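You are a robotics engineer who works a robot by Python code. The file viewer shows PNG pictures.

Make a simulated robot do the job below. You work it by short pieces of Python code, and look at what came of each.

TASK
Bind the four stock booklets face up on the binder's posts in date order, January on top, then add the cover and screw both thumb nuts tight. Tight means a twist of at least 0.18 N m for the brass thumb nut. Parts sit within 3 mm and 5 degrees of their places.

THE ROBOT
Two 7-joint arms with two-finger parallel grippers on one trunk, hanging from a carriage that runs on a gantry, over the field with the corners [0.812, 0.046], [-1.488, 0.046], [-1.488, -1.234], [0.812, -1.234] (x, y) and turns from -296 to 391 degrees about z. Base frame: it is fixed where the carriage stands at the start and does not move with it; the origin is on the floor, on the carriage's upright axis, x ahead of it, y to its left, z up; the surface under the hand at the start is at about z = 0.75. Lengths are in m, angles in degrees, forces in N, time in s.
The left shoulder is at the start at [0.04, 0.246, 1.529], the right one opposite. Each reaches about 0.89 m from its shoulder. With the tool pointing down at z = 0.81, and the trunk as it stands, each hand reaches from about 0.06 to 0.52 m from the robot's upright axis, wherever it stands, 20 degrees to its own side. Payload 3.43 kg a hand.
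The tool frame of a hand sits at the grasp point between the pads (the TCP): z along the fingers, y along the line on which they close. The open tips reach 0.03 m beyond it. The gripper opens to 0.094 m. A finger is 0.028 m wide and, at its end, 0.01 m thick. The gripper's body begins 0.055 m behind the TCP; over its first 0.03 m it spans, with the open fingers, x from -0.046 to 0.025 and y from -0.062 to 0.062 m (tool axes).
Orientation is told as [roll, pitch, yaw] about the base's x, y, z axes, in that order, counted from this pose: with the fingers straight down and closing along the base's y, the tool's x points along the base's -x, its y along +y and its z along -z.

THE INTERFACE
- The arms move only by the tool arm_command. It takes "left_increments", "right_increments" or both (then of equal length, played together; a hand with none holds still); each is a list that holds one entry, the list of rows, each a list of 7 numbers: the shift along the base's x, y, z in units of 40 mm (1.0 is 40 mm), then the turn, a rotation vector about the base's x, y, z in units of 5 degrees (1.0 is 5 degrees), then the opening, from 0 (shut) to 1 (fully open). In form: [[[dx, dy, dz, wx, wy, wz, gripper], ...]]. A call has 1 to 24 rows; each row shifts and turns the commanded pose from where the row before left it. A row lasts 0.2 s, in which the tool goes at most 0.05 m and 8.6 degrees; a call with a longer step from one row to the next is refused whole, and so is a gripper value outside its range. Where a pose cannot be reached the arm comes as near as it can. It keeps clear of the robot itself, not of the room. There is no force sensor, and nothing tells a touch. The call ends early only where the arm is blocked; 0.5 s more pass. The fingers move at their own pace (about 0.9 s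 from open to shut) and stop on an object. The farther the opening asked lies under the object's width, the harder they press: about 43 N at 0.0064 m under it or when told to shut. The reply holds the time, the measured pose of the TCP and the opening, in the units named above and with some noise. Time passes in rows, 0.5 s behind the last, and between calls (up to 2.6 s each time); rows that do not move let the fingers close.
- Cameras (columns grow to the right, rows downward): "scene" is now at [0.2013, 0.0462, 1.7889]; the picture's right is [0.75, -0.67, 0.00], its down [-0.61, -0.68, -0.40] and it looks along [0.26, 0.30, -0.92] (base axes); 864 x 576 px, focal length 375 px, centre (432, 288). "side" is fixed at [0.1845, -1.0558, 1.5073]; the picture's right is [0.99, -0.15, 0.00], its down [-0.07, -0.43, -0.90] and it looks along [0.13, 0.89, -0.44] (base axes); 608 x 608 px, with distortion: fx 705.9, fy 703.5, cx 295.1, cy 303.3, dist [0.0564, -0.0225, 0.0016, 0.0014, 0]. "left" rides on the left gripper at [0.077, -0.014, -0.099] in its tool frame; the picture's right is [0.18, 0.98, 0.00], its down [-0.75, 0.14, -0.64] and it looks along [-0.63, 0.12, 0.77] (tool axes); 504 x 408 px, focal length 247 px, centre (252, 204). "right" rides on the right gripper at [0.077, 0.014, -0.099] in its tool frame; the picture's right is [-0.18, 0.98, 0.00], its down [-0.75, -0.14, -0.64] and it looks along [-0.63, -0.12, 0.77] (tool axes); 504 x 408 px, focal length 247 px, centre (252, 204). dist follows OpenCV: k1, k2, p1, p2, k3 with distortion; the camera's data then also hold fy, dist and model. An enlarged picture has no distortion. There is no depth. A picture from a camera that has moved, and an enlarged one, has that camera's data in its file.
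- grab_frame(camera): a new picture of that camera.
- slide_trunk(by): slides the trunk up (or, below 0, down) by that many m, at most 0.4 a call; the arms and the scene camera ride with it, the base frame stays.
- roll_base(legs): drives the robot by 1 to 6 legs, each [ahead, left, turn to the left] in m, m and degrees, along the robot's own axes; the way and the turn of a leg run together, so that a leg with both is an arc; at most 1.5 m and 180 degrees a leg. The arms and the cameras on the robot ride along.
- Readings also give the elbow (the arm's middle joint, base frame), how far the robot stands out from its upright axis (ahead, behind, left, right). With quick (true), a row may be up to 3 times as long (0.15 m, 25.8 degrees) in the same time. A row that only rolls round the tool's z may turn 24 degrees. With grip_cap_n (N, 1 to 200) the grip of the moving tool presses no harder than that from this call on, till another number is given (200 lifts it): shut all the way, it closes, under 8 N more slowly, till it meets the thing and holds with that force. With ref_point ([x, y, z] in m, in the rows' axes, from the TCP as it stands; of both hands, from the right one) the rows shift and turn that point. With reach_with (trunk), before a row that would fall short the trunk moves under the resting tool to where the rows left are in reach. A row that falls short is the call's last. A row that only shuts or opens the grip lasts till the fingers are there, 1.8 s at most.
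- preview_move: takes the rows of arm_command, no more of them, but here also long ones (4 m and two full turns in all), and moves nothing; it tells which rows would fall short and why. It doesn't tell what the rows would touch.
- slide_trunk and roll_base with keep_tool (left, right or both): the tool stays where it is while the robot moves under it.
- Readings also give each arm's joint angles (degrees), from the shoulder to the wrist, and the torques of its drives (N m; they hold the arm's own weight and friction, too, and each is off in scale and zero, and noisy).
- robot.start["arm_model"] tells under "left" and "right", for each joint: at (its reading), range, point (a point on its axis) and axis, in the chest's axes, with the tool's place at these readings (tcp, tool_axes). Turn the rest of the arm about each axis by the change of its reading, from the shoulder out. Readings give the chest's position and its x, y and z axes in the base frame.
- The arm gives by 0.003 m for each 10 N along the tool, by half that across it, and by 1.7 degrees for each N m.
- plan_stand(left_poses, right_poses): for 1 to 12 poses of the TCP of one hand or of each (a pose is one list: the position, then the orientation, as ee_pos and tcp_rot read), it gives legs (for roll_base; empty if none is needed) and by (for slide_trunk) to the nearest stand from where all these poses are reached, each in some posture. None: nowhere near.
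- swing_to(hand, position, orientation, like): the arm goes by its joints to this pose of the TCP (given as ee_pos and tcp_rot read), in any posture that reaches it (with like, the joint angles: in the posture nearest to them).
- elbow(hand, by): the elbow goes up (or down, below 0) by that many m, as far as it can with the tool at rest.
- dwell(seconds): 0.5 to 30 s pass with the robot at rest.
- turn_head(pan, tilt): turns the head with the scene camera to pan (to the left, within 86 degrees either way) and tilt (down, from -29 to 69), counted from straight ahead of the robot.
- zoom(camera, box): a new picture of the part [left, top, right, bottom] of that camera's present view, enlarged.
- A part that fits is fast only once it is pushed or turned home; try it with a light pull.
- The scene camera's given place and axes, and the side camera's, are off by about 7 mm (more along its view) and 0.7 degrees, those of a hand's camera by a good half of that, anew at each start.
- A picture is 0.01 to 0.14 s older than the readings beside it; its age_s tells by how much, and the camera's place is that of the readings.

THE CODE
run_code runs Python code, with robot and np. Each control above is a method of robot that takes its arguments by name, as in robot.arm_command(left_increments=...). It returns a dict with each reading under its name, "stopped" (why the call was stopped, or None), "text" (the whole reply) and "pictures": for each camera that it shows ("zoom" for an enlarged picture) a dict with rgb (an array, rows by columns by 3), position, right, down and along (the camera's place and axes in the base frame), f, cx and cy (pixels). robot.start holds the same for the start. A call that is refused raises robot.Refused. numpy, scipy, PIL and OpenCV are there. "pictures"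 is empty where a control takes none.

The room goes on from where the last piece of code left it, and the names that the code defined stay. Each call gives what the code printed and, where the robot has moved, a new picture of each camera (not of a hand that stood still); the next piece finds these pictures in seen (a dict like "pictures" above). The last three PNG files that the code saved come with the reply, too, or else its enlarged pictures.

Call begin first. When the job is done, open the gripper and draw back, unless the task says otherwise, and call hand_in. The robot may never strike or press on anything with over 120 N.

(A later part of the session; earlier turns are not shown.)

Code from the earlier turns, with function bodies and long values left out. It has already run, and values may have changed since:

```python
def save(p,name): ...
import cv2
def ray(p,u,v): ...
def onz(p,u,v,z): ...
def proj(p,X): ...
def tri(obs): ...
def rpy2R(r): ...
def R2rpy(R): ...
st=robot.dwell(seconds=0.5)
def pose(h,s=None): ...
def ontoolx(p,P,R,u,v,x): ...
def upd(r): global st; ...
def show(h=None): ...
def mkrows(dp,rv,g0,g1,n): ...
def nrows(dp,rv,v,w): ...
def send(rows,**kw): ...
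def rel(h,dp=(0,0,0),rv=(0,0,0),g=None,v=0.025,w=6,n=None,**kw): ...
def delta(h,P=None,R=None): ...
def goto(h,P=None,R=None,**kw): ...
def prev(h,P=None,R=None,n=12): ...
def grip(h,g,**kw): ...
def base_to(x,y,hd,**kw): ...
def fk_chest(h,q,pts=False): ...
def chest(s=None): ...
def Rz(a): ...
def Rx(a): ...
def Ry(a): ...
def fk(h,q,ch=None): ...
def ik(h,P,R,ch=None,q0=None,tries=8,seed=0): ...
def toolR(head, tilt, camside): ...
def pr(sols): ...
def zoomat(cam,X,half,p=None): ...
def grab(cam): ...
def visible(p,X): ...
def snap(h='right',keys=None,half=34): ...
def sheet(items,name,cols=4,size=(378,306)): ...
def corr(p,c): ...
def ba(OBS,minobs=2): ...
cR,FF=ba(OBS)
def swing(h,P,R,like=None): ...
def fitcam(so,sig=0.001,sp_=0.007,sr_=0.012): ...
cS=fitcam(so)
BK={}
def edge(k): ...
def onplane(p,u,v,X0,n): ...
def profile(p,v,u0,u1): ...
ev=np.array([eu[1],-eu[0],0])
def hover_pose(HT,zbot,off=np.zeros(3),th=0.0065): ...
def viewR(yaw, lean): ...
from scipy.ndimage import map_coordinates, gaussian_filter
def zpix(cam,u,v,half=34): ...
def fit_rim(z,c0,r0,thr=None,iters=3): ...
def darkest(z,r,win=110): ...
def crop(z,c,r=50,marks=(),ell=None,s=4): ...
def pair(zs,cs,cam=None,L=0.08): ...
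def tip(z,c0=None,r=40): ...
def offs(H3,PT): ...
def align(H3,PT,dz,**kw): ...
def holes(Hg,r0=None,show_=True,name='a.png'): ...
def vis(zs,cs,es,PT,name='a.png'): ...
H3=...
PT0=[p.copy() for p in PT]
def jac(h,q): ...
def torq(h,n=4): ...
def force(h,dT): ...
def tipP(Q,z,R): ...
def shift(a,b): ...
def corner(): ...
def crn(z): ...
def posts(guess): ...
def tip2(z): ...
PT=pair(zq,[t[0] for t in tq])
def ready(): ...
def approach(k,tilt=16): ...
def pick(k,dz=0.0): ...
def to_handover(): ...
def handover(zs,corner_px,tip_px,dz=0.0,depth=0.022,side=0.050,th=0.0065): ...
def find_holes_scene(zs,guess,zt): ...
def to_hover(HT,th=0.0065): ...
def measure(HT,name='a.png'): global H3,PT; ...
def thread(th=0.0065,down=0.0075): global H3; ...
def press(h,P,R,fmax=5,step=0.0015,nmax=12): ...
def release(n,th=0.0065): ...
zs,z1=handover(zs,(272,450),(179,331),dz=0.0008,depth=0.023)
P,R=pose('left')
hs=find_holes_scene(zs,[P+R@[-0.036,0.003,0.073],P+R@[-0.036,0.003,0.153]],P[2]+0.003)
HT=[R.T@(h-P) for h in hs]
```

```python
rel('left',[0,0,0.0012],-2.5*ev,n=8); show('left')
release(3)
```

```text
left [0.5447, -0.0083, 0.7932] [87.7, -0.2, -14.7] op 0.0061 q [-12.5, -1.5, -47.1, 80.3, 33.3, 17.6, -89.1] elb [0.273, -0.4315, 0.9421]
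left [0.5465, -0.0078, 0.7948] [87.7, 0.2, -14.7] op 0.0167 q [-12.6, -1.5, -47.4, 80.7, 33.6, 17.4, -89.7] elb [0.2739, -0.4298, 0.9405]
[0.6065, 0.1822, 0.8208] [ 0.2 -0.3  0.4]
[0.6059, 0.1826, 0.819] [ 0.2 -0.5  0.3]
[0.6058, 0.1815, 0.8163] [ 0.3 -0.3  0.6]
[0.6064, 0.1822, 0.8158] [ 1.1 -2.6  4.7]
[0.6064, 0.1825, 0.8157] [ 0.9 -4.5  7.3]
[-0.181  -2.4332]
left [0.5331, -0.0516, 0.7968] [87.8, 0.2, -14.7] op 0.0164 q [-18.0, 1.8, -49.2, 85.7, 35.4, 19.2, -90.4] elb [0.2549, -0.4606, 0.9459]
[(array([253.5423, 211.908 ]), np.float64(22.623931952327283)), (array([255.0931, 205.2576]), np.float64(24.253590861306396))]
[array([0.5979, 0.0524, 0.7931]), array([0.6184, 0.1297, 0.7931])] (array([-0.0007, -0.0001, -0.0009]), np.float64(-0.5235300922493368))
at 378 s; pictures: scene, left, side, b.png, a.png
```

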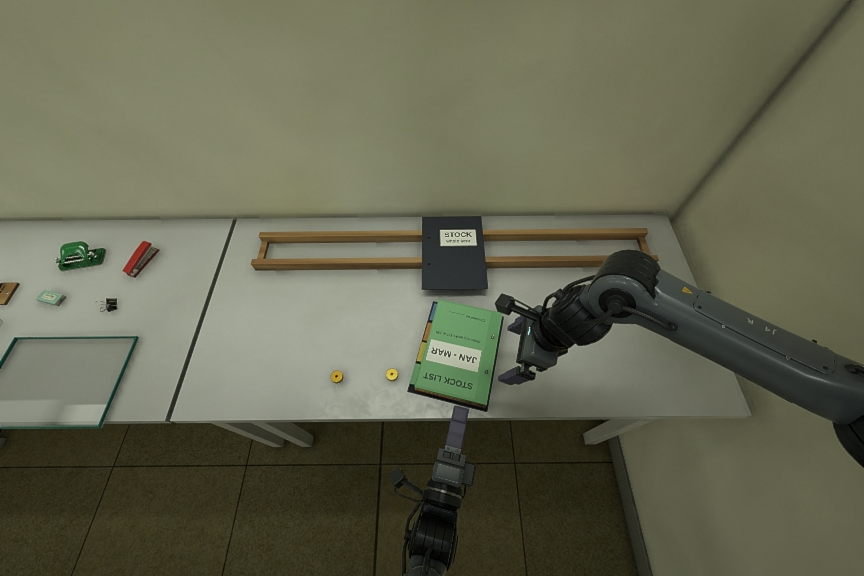

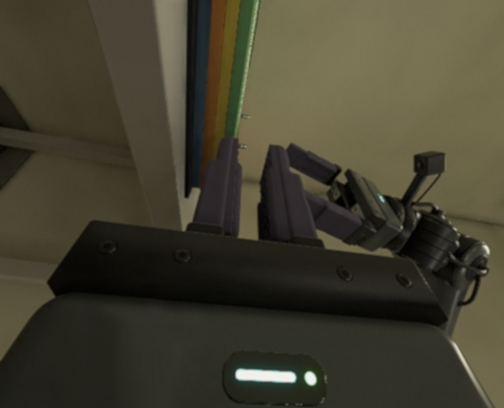

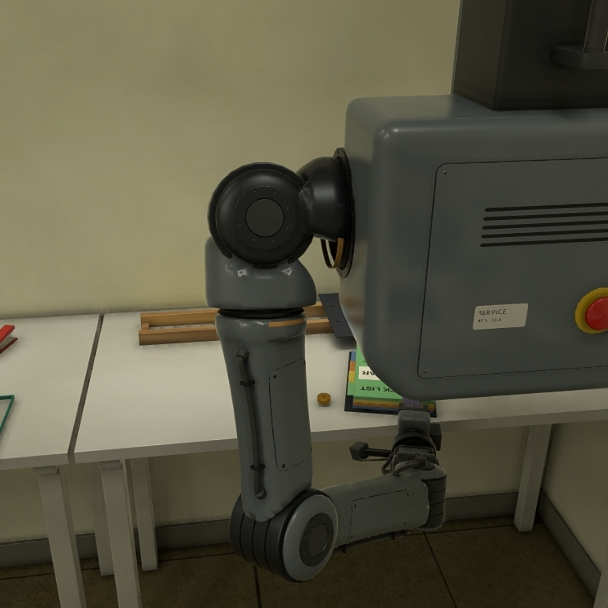

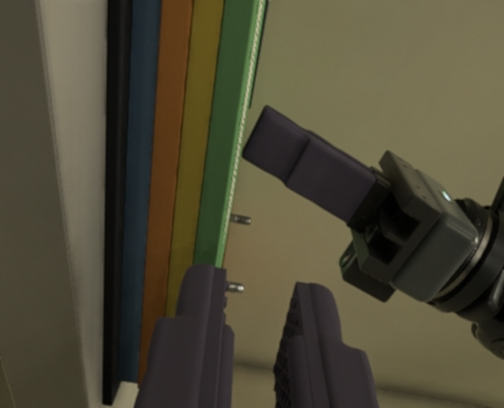

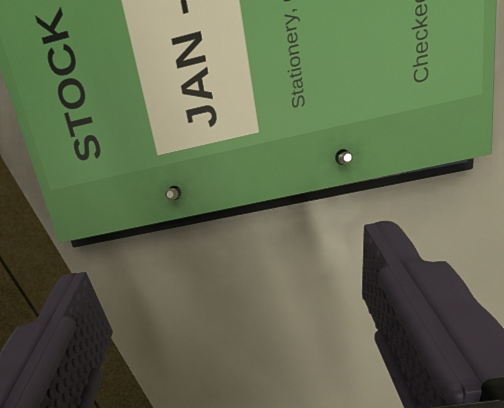

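```python
zq=posts(PT0); tq=[tip2(z) for z in zq]; PT=pair(zq,[t[0] for t in tq])
Hs,zs_,cs_,es_=holes([t-[0,0,0.012] for t in PT],show_='center'); print(PT,Hs); vis(zs_,cs_,es_,PT)
Cc=BK['c'][0].copy(); hd=40; uc=np.array([np.cos(np.radians(hd)),np.sin(np.radians(hd)),0])
for bx,by,bh in [(0.0,-0.18,80),(0.02,-0.22,85),(-0.03,-0.14,72),(0.05,-0.2,75)]:
    print(bx,by,bh)
    for P,R in [(Cc*[1,1,0]+[0,0,0.786]-0.045*uc,toolR(hd,16,-1)),(Cc*[1,1,0]+[0,0,0.815],toolR(hd,8,-1))]:
        pr(ik('right',P,R,(np.array([bx,by,1.27]),Rz(bh)),q0=[-7,25,-30,95,35,-10,-66],tries=0))
```

```text
[array([0.5979, 0.0524, 0.7931]), array([0.6184, 0.1297, 0.7931])] [array([0.5985, 0.0523, 0.7839]), array([0.6186, 0.1298, 0.7839])]
0.0 -0.18 80
    [-10.   6. -18.  89.  56. -12. -79.] marg 28 elbow [ 0.2694 -0.2146  0.9318]
    [ -5.   7. -16.  86.  54.  -6. -78.] marg 30 elbow [ 0.2808 -0.1905  0.9313]
0.02 -0.22 85
    [ -7.   3. -16.  86.  58. -12. -79.] marg 26 elbow [ 0.2796 -0.2133  0.9301]
    [ -3.   5. -13.  83.  56.  -5. -78.] marg 28 elbow [ 0.2905 -0.1897  0.9307]
-0.03 -0.14 72
    [ -9.  10. -23.  90.  53. -13. -76.] marg 31 elbow [ 0.2538 -0.2161  0.9339]
    [ -4.  10. -21.  86.  51.  -7. -75.] marg 33 elbow [ 0.2654 -0.1907  0.9335]
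0.05 -0.2 75
    [ -3.   0. -27.  82.  60. -10. -81.] marg 23 elbow [ 0.2885 -0.2114  0.9302]
    [  1.   1. -25.  78.  58.  -4. -80.] marg 24 elbow [ 0.3018 -0.1879  0.9318]
at 378 s; pictures: a.png
```

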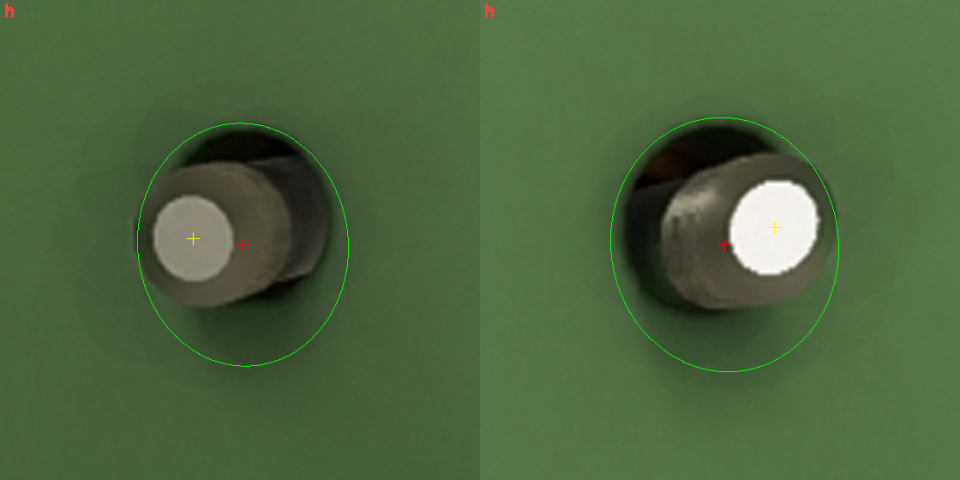

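```python
ready(); upd(robot.elbow(hand='right',by=-0.06))
base_to(0.0,-0.20,80); show()
P=Cc*[1,1,0]+[0,0,0.86]-0.06*uc
prev('right',P,toolR(hd,16,-1))
goto('right',P,toolR(hd,16,-1)); show('right')
P=Cc*[1,1,0]+[0,0,0.80]-0.05*uc
goto('right',P,toolR(hd,16,-1),v=0.012,g=0.026/0.094); show('right')
def overlay(cam,pts,box,c,name):
    z=robot.zoom(camera=cam,box=box)['pictures']['zoom']; q=corr(z,c); im=z['rgb'].copy()
    for X in pts: cv2.circle(im,tuple(int(x) for x in proj(q,X)),2,(255,0,0),-1)
    save(im,name); return z
cp=[np.r_[(BK['c'][0]+(BK['c'][j]-BK['c'][0])*t)[:2],0.7793] for j in (1,3) for t in np.linspace(0,1,8)]
overlay('right',cp,[150,40,350,200],cR,'a.png'); save(zoomat('side',[0.38,0.14,0.79],80),'b.png')
```

```text
right [0.6802, 0.0686, 0.9589] [-45.1, 0.2, -130.2] op 0.0279 q [44.8, 65.2, -59.5, 118.9, -41.5, -13.6, -16.3] elb [1.0331, -0.2496, 1.1648]
left [0.2695, 0.0359, 0.9531] [89.8, -0.2, -0.5] op 0.0303 q [-21.5, 27.0, -27.8, 122.4, 35.5, -7.1, -80.4] elb [0.0994, -0.4626, 0.9737]
right [0.6915, 0.0642, 0.9511] [-90.1, 0.0, -179.6] op 0.0279 q [9.0, 43.1, -66.3, 115.7, 64.7, -18.3, -69.8] elb [0.9463, -0.3207, 1.0059]
base [0.4878, -0.4178, 89.8] chest [0.4889, -0.4162, 1.2699] t 389.6
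left [-0.142, 0.281, 0.9525] [89.8, -0.2, -10.2] op 0.0303 q [-21.4, 26.8, -27.9, 122.2, 35.6, -7.1, -80.5] elb [-0.3939, -0.1814, 0.9752]
right [0.2773, 0.2351, 0.9516] [-90.1, 0.0, 170.6] op 0.0279 q [-18.8, 17.8, -23.5, 118.7, 27.5, -7.2, -85.0] elb [0.3205, -0.3013, 0.9539]
base [-0.004, -0.2032, 79.7] chest [-0.0057, -0.2028, 1.2707] t 394.9
every row is in reach
right [0.4153, 0.2122, 0.8602] [-73.7, -0.2, 129.9] op 0.0279 q [-10.7, -1.1, -12.4, 103.0, 52.9, -15.3, -94.1] elb [0.2275, -0.236, 0.9331]
right [0.4251, 0.2226, 0.7994] [-74.0, 0.2, 129.8] op 0.0259 q [-8.0, -0.9, -10.8, 89.8, 49.8, -9.0, -85.6] elb [0.2331, -0.2198, 0.932]
at 399 s; pictures: scene, right, left, side, a.png, b.png
```

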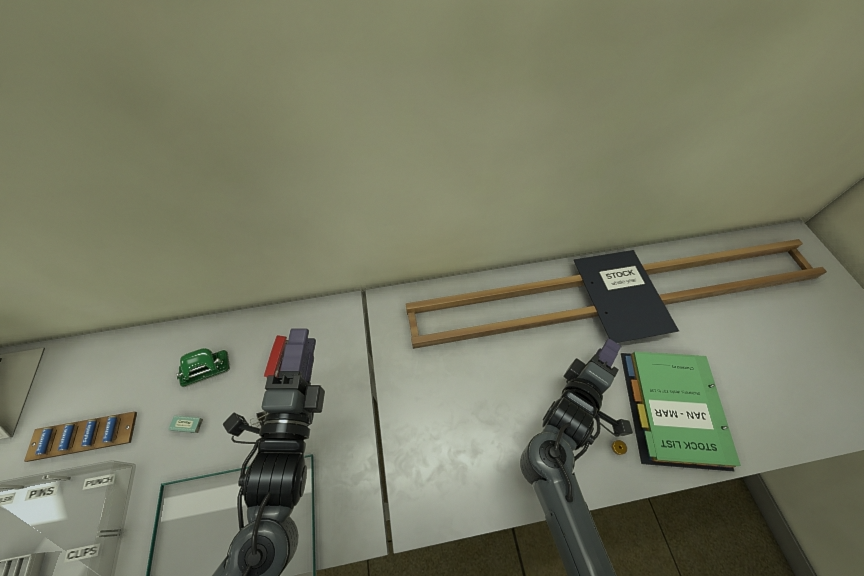

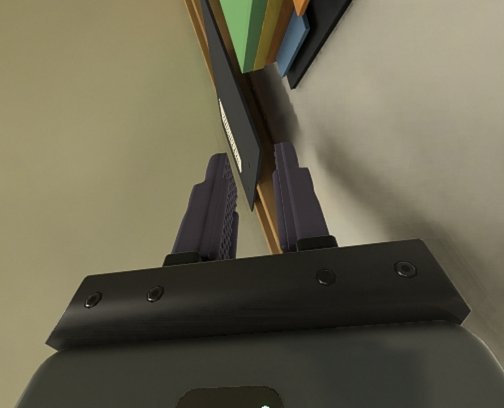

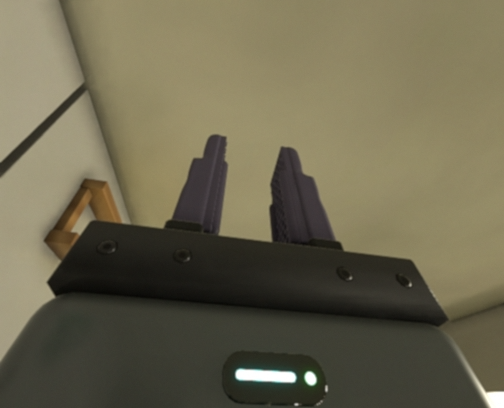

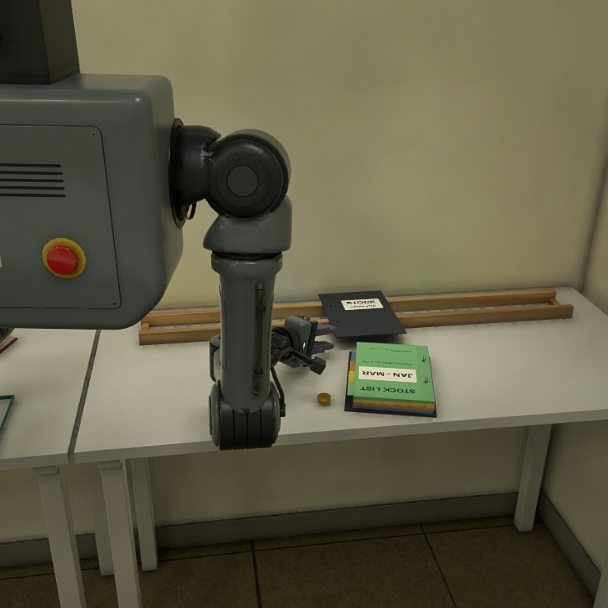

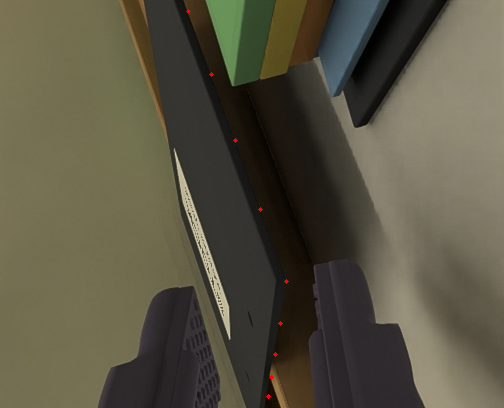

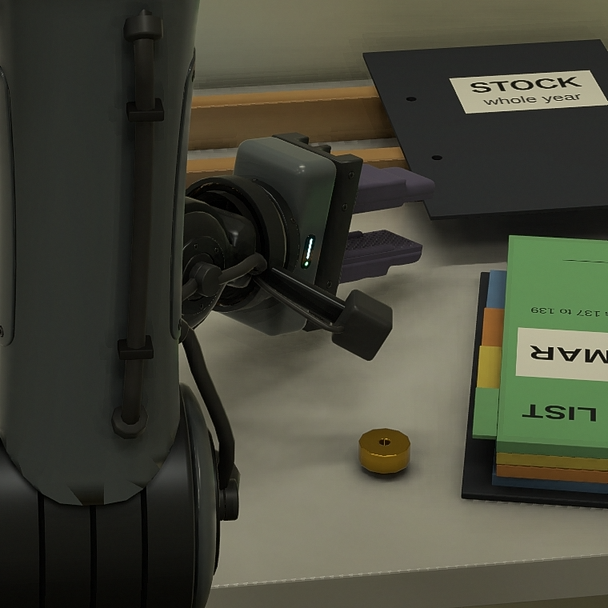

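```python
P=Cc*[1,1,0]+[0,0,0.7872]-0.045*uc
goto('right',P,toolR(hd,16,-1),v=0.008); show('right')
rel('right',0.044*uc,v=0.008); show('right')
z1=robot.zoom(camera='right',box=[170,70,330,200])['pictures']['zoom']; z3=zoomat('side',[0.44,0.2,0.79],60)
sheet([('in',z1),('side',z3)],'a.png',cols=2,size=(600,500))
```

```text
right [0.4272, 0.2227, 0.7881] [-74.2, 0.2, 130.3] op 0.0259 q [-7.8, -0.5, -10.4, 87.5, 48.6, -7.9, -83.7] elb [0.2333, -0.2206, 0.9306]
right [0.4593, 0.251, 0.7868] [-74.1, 0.2, 130.4] op 0.0259 q [-2.5, 1.4, -7.9, 82.1, 45.5, -9.4, -81.7] elb [0.2483, -0.1902, 0.9311]
at 401 s; pictures: scene, right, side, a.png
```

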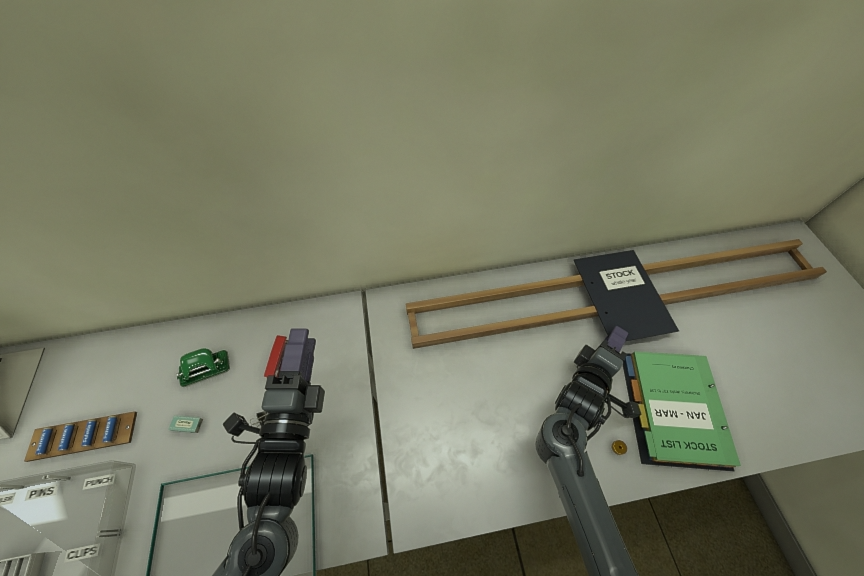

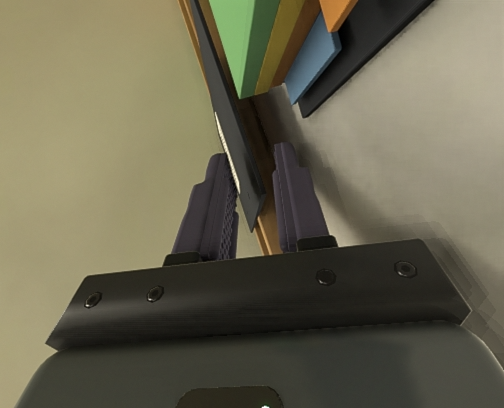

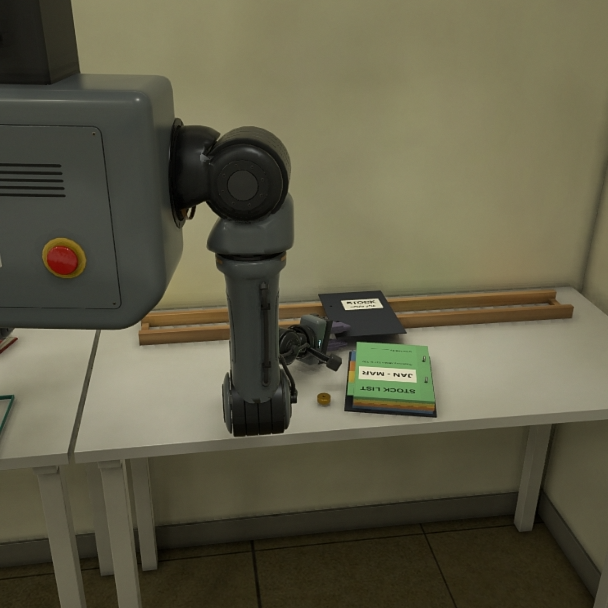

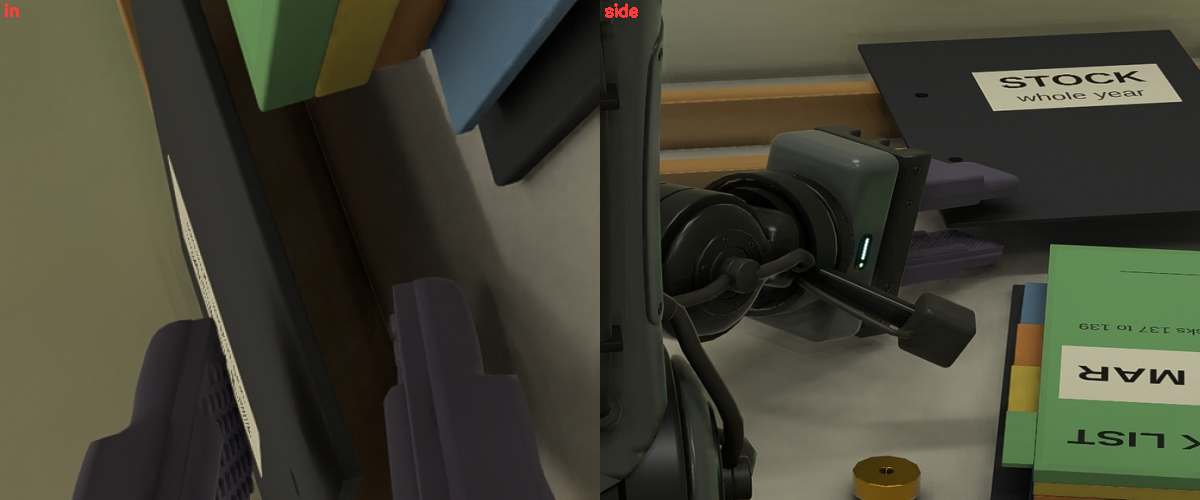

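```python
dp,rv=delta('right',None,toolR(hd,8,-1))
rel('right',0.003*uc+[0,0,0.028],rv,g=0.011/0.094,n=9); show('right')
grip('right',0.0,grip_cap_n=43); rel('right',n=2); show('right')
z1=robot.zoom(camera='right',box=[170,70,330,200])['pictures']['zoom']
assert 0.001<st['right_opening']<0.005
rel('right',[-0.005,-0.01,0.05],v=0.010); show('right')
z3=zoomat('side',[0.52,0.3,0.84],75)
sheet([('in',z1),('side',z3)],'a.png',cols=2,size=(600,500))
```

```text
right [0.4631, 0.2526, 0.8169] [-82.2, -0.1, 130.1] op 0.0113 q [-2.7, 1.9, -9.2, 82.9, 48.2, -2.3, -81.3] elb [0.2527, -0.1902, 0.9303]
right [0.4631, 0.2527, 0.8167] [-82.0, 0.0, 130.0] op 0.0024 q [-2.7, 1.9, -9.2, 82.9, 48.2, -2.5, -81.4] elb [0.2527, -0.1902, 0.9303]
right [0.456, 0.242, 0.8647] [-82.1, 0.1, 130.2] op 0.0024 q [-5.7, 2.7, -10.3, 94.5, 50.0, -8.0, -87.7] elb [0.2523, -0.2125, 0.9299]
at 407 s; pictures: scene, right, side, a.png
```

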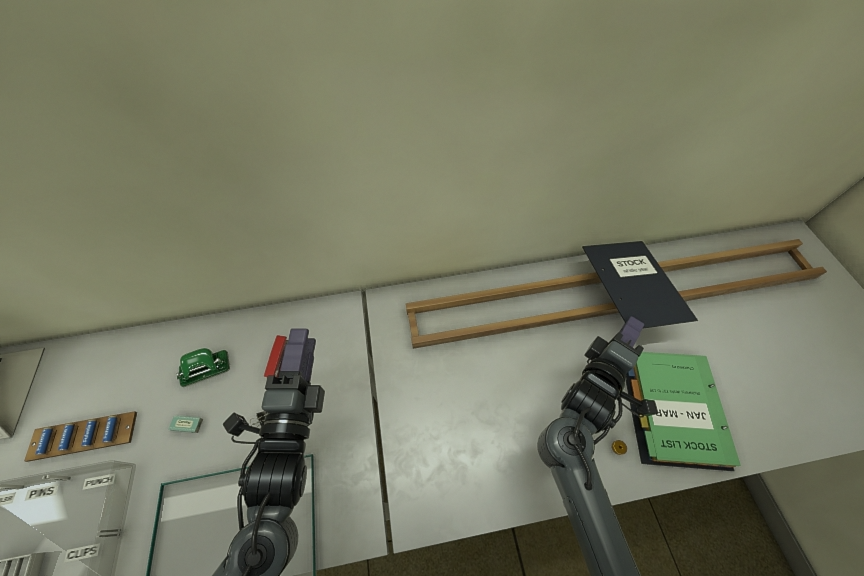

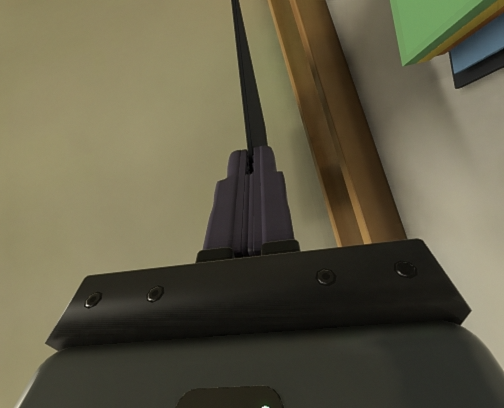

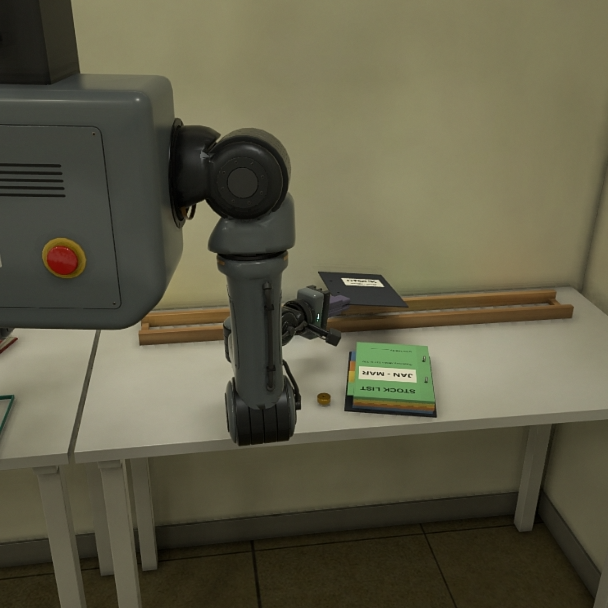

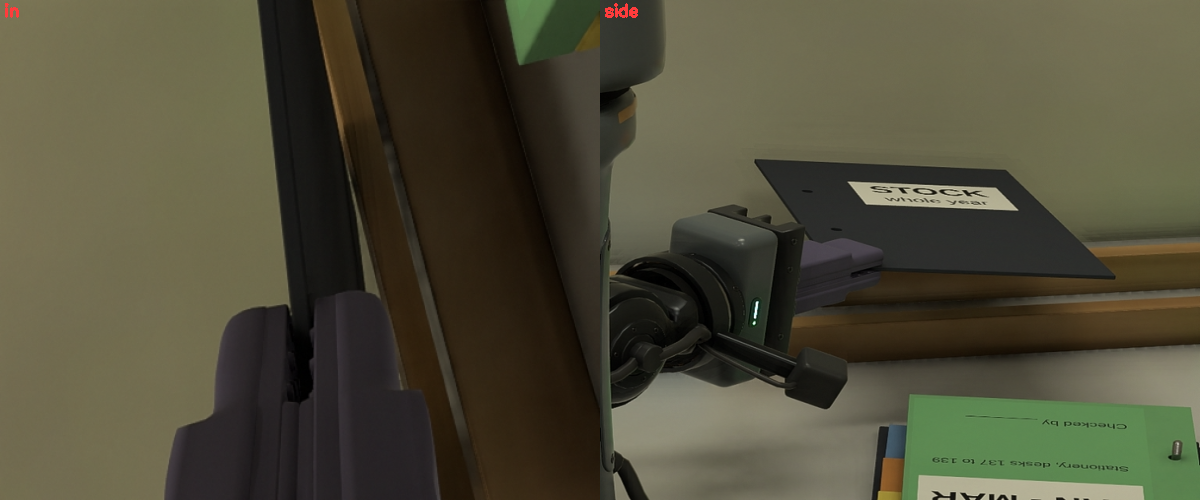

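```python
goto('right',[0.43,0.20,0.95],toolR(45,0,-1),v=0.015,w=4); show('right')
base_to(0.15,-0.44,90); show()
c,C=chest()
goto('right',(c+C@[0.47,-0.24,0])*[1,1,0]+[0,0,0.95],toolR(85,0,-1),v=0.02,w=4); show('right')
base_to(0.49,-0.42,90); show()
goto('left',[0.30,-0.005,0.95],toolR(0,0,1),g=0.03/0.094)
prev('right',[0.60,-0.06,0.95],toolR(130,0,-1))
goto('right',[0.60,-0.06,0.95],toolR(130,0,-1),v=0.02,w=4); show()
zs=zoomat('scene',[0.45,0.01,0.95],90); save(zs,'a.png')
save(robot.zoom(camera='left',box=[140,20,360,200])['pictures']['zoom'],'b.png')
```

```text
right [0.4328, 0.1992, 0.9492] [-90.2, -0.2, 135.0] op 0.0024 q [-15.5, 7.2, -13.9, 113.6, 50.5, -6.6, -93.2] elb [0.2695, -0.2723, 0.9393]
left [-0.0706, 0.012, 0.9531] [89.9, -0.2, 0.2] op 0.0303 q [-21.4, 26.9, -27.8, 122.2, 35.5, -7.1, -80.4] elb [-0.2297, -0.4893, 0.9742]
right [0.5086, 0.0389, 0.9493] [-90.1, -0.1, 145.7] op 0.0024 q [-15.5, 7.2, -13.9, 113.5, 50.6, -6.6, -93.2] elb [0.4392, -0.4539, 0.9387]
base [0.1534, -0.4383, 91.1] chest [0.1561, -0.4386, 1.2702] t 411.4
right [0.3922, 0.0347, 0.9487] [-90.1, 0.0, 175.0] op 0.0024 q [-21.2, 18.7, -21.7, 119.5, 32.8, -6.7, -84.5] elb [0.5028, -0.4837, 0.9553]
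left [0.2697, 0.032, 0.9533] [89.9, -0.3, -0.3] op 0.0303 q [-21.4, 26.9, -27.8, 122.2, 35.5, -7.1, -80.5] elb [0.1055, -0.4698, 0.9719]
right [0.7316, 0.0509, 0.9494] [-89.9, 0.0, 174.4] op 0.0024 q [-21.2, 18.7, -21.7, 119.7, 32.8, -7.0, -84.6] elb [0.8358, -0.4677, 0.9592]
base [0.4911, -0.4145, 89.8] chest [0.4913, -0.4211, 1.2694] t 416.1
every row is in reach
left [0.3008, -0.0054, 0.9488] [90.3, 0.1, -89.9] op 0.0303 q [23.0, 58.9, -47.4, 94.2, -38.1, 55.9, -61.9] elb [-0.0331, -0.2858, 1.0955]
right [0.5992, -0.0584, 0.9503] [-90.1, -0.3, -139.8] op 0.0024 q [-26.4, 42.6, -28.5, 127.7, 6.6, 6.0, -70.3] elb [0.9562, -0.471, 1.0258]
base [0.4913, -0.4144, 89.8] chest [0.4917, -0.421, 1.2694] t 422.7
at 423 s; pictures: scene, right, left, side, a.png, b.png
```

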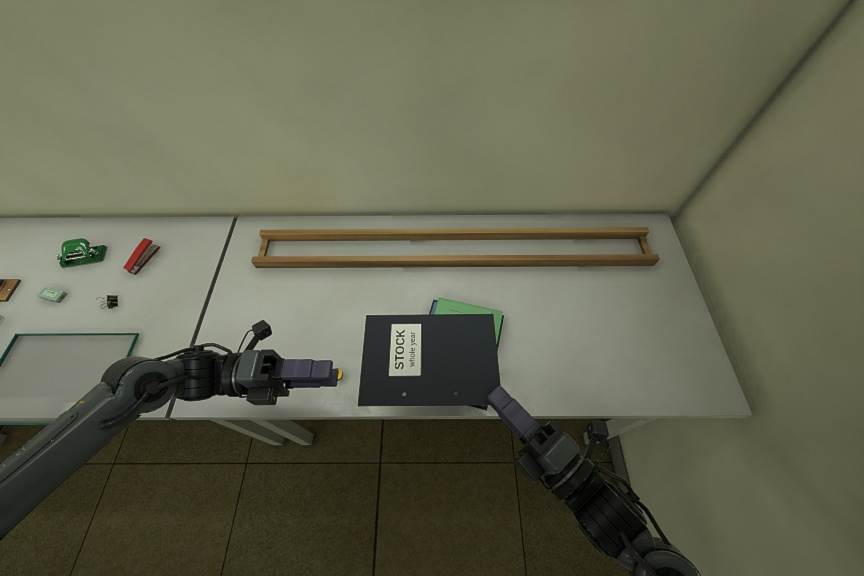

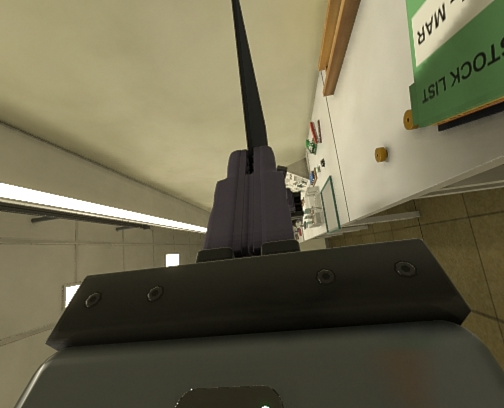

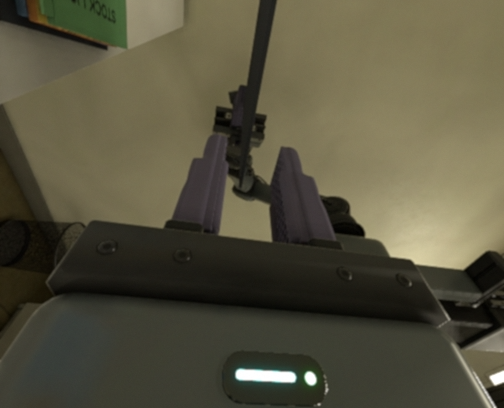

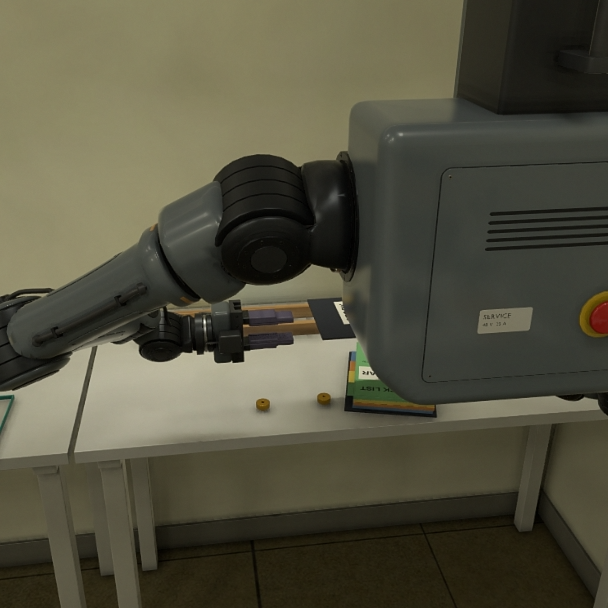

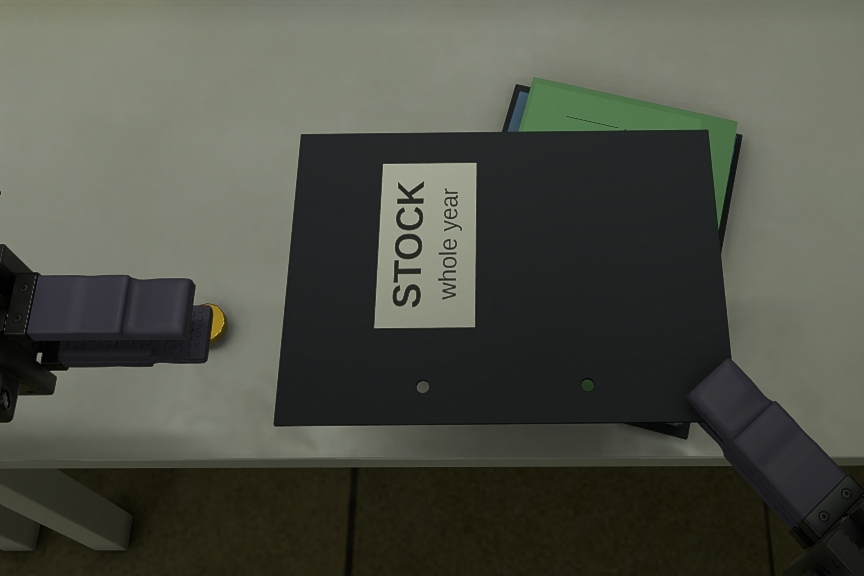

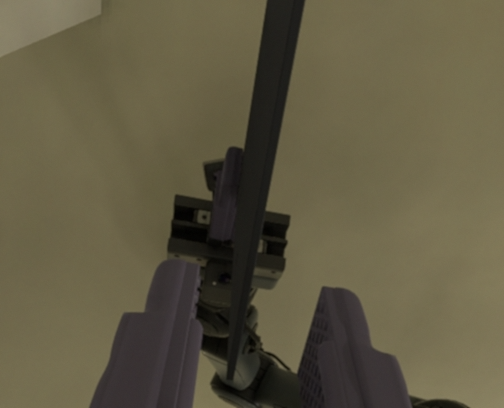

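```python
q=corr(zs,cS); zt=st['right_ee_pos'][2]+0.0015
A=onz(q,274,425,zt); Tp=onz(q,193,307,st['left_ee_pos'][2]+0.024); print(A,Tp,onz(q,301,135,zt))
dp=np.array([A[0]+0.021-Tp[0],A[1]+0.057-Tp[1],0.001]); print(dp)
rel('left',dp,v=0.012)
z1=robot.zoom(camera='left',box=[190,90,314,190])['pictures']['zoom']
grip('left',0.010/0.094); grip('left',0.0,grip_cap_n=43); rel('left',n=2); show('left')
assert 0.0012<st['left_opening']<0.005
grip('right',0.03/0.094); P,R=pose('right'); rel('right',-0.05*R[:,2]*[1,1,0],v=0.012); show('right')
zs=zoomat('scene',[0.47,0.01,0.95],80); save(zs,'a.png')
sheet([('before',z1),('held',robot.zoom(camera='left',box=[190,90,314,190])['pictures']['zoom'])],'b.png',cols=2,size=(504,408))
```

```text
[ 0.3713 -0.0545  0.9518] [ 0.3308 -0.003   0.9728] [0.3714 0.0996 0.9518]
[0.0615 0.0054 0.001 ]
left [0.3622, -0.0002, 0.9496] [90.0, -0.1, -90.0] op 0.0018 q [23.7, 52.9, -47.8, 97.2, -36.8, 47.3, -59.1] elb [-0.0122, -0.2718, 1.076]
right [0.6326, -0.0968, 0.9505] [-89.8, 0.2, -139.8] op 0.0296 q [-36.6, 49.1, -24.7, 130.9, 11.1, 11.8, -70.0] elb [0.9883, -0.4943, 1.0686]
at 429 s; pictures: scene, right, left, side, a.png, b.png
```

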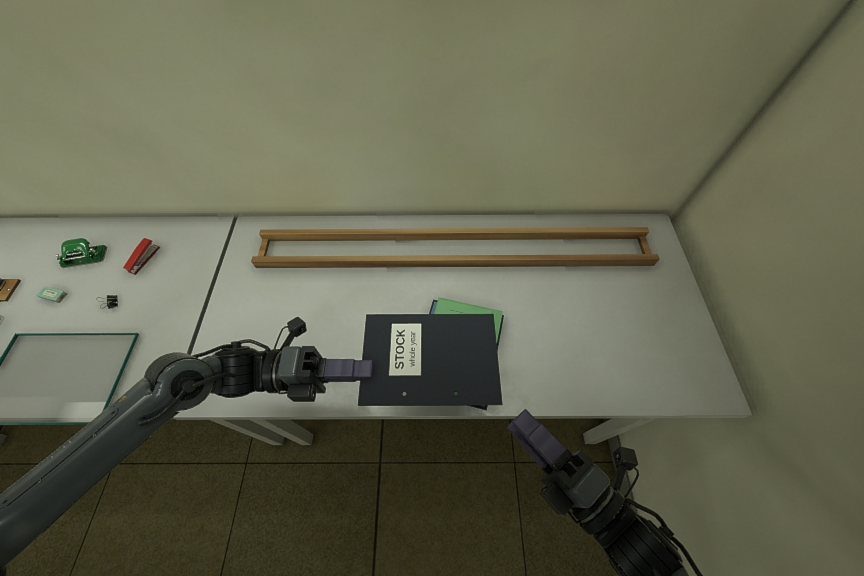

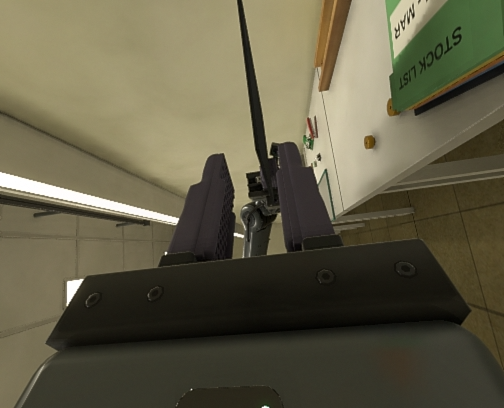

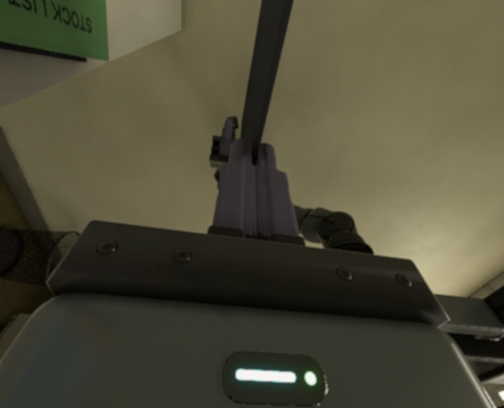

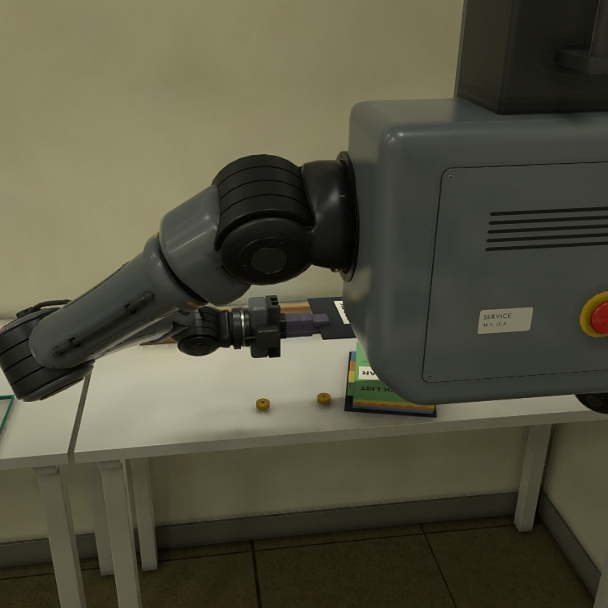

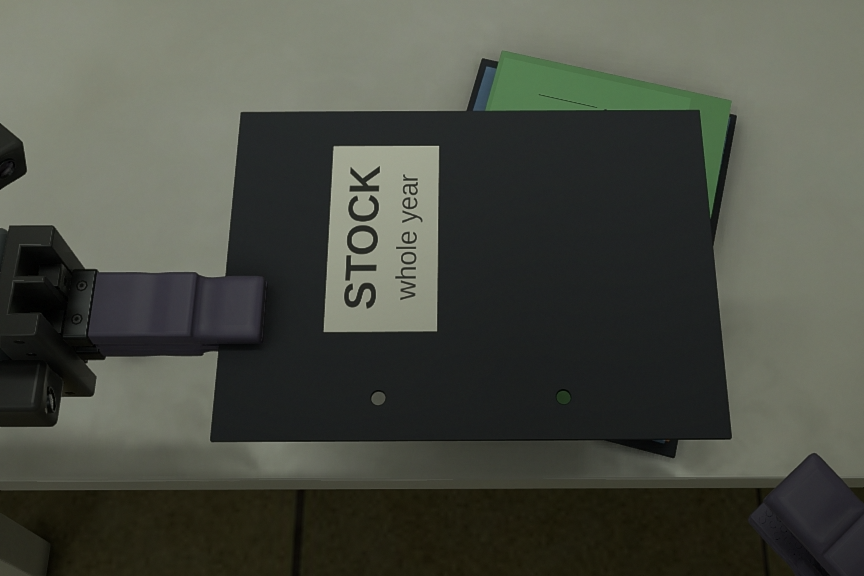

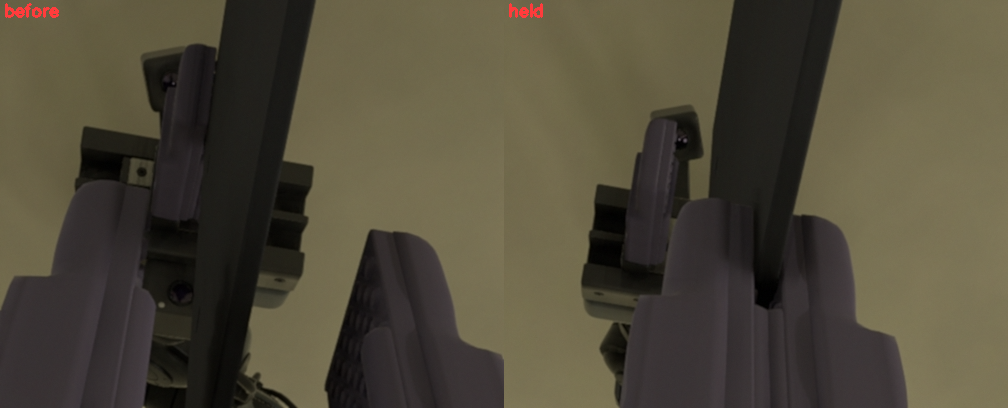

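```python
q=corr(zs,cS); P,R=pose('left')
cs4=[onz(q,u+.5,v+.5,z_) for (u,v),z_ in zip([(211,441),(731,438),(699,110),(241,112),(378,398),(563,397)],[0.951,0.946,0.946,0.951,0.949,0.948])]; print(np.array(cs4))
zr=robot.zoom(camera='right',box=[200,0,330,200])['pictures']['zoom']; qr=corr(zr,cR); im=zr['rgb'].copy()
for j,col in ((1,(255,0,0)),(2,(0,255,0)),(0,(0,128,255))):
    for z_ in (0.95,0.945,0.94):
        X=cs4[j].copy(); X[2]=z_; cv2.circle(im,tuple(int(x) for x in proj(qr,X)),2,col,-1)
save(cv2.resize(im,None,fx=2,fy=2),'a.png')
save(zoomat('side',[0.39,0.0,0.95],50),'b.png')
```

```text
[[ 0.3719 -0.0542  0.951 ]
 [ 0.5943 -0.0534  0.946 ]
 [ 0.5943  0.1032  0.946 ]
 [ 0.3718  0.1016  0.951 ]
 [ 0.4424 -0.036   0.949 ]
 [ 0.5227 -0.0359  0.948 ]]
at 429 s; pictures: a.png, b.png
```

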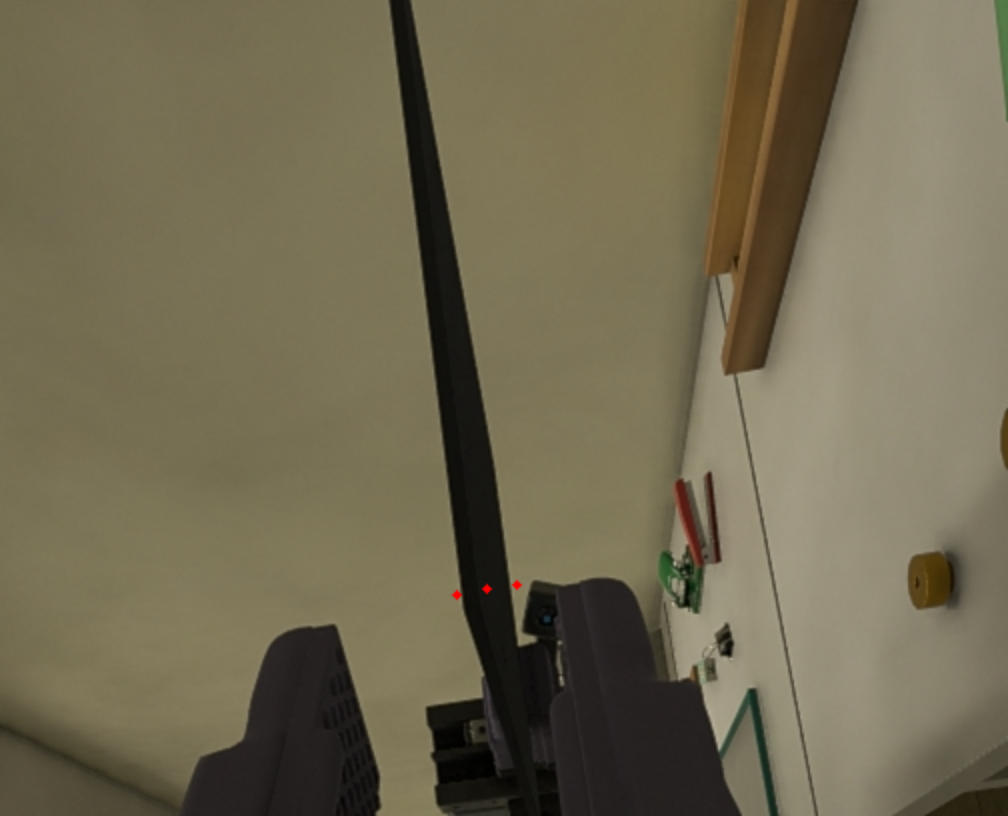

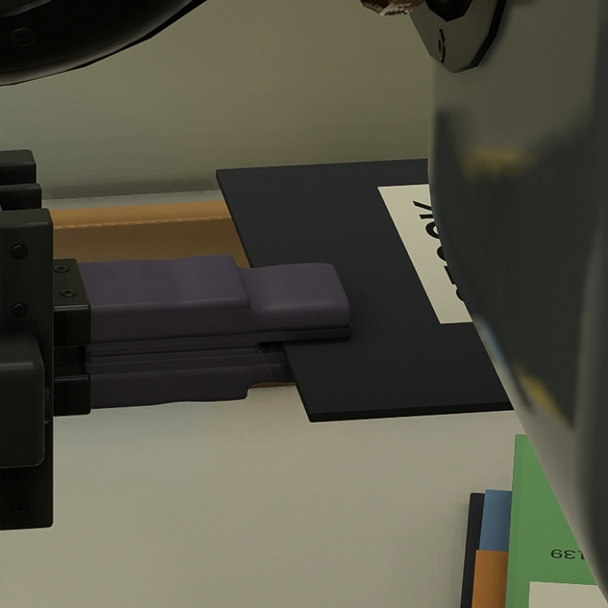

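```python
P,R=pose('left'); HT=[R.T@(h+[0,0,0.001]-P) for h in cs4[4:6]]; print(HT)
goto('right',[0.68,-0.02,0.96],toolR(135,10,-1))
to_hover(HT,0.003)
def greenest(z,r,win=70):
    im=z['rgb'].astype(float); g=gaussian_filter(im[...,1]-(im[...,0]+im[...,2])/2,r*0.5)
    H,W=g.shape; m=np.full_like(g,-1e9); m[H//2-win:H//2+win,W//2-win:W//2+win]=g[H//2-win:H//2+win,W//2-win:W//2+win]
    v,u=np.unravel_index(np.argmax(m),m.shape); return np.array([u,v],float)
P,R=pose('left'); p=corr(grab('right'),cR)
zh=[zpix('right',*proj(p,P+R@h)) for h in HT]
zq=posts(PT0); tq=[tip2(z) for z in zq]; print(tq)
ch_=[fit_rim(z,greenest(z,30),32,thr=6) for z in zh]; print(ch_)
sheet([('p',crop(z,t[0],marks=[(t[0],(255,0,0))])) for z,t in zip(zq,tq)]+[('h',np.clip(crop(z,c,marks=[(c,(255,0,0))],ell=e)*2.0,0,255).astype(np.uint8)) for z,(c,e) in zip(zh,ch_)],'a.png',size=(400,400))
```

```text
[array([-0.0359,  0.001 ,  0.08  ]), array([-0.0359,  0.0004,  0.1604])]
right [0.6809, 0.0599, 0.9704] [-55.0, -0.2, -110.2] op 0.0296 q [25.8, 57.6, -31.8, 109.8, -54.4, 6.8, -40.5] elb [1.0126, -0.2704, 1.1052]
left [0.5146, -0.0088, 0.8154] [90.1, -0.3, -15.8] op 0.0018 q [-13.6, 4.5, -46.8, 88.4, 31.6, 15.7, -88.1] elb [0.2408, -0.4376, 0.9369]
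right [0.6456, 0.0651, 0.8757] [0.1, 18.1, -15.5] op 0.0938 q [64.4, 43.0, -79.2, 98.0, -68.3, -11.9, -116.5] elb [0.9464, -0.1329, 1.1582]
[(array([251.8434, 203.8813]), np.float64(22.45446191105733)), (array([254.0704, 194.9211]), np.float64(24.436639426909572))]
[(array([266.0124, 216.2924]), ((266.0123596191406, 216.29238891601562), (62.10437774658203, 73.2027587890625), 162.62521362304688)), (array([261.8949, 217.8781]), ((261.8948974609375, 217.8780517578125), (68.71263122558594, 82.24822235107422), 17.273944854736328))]
at 441 s; pictures: scene, right, left, side, a.png
```

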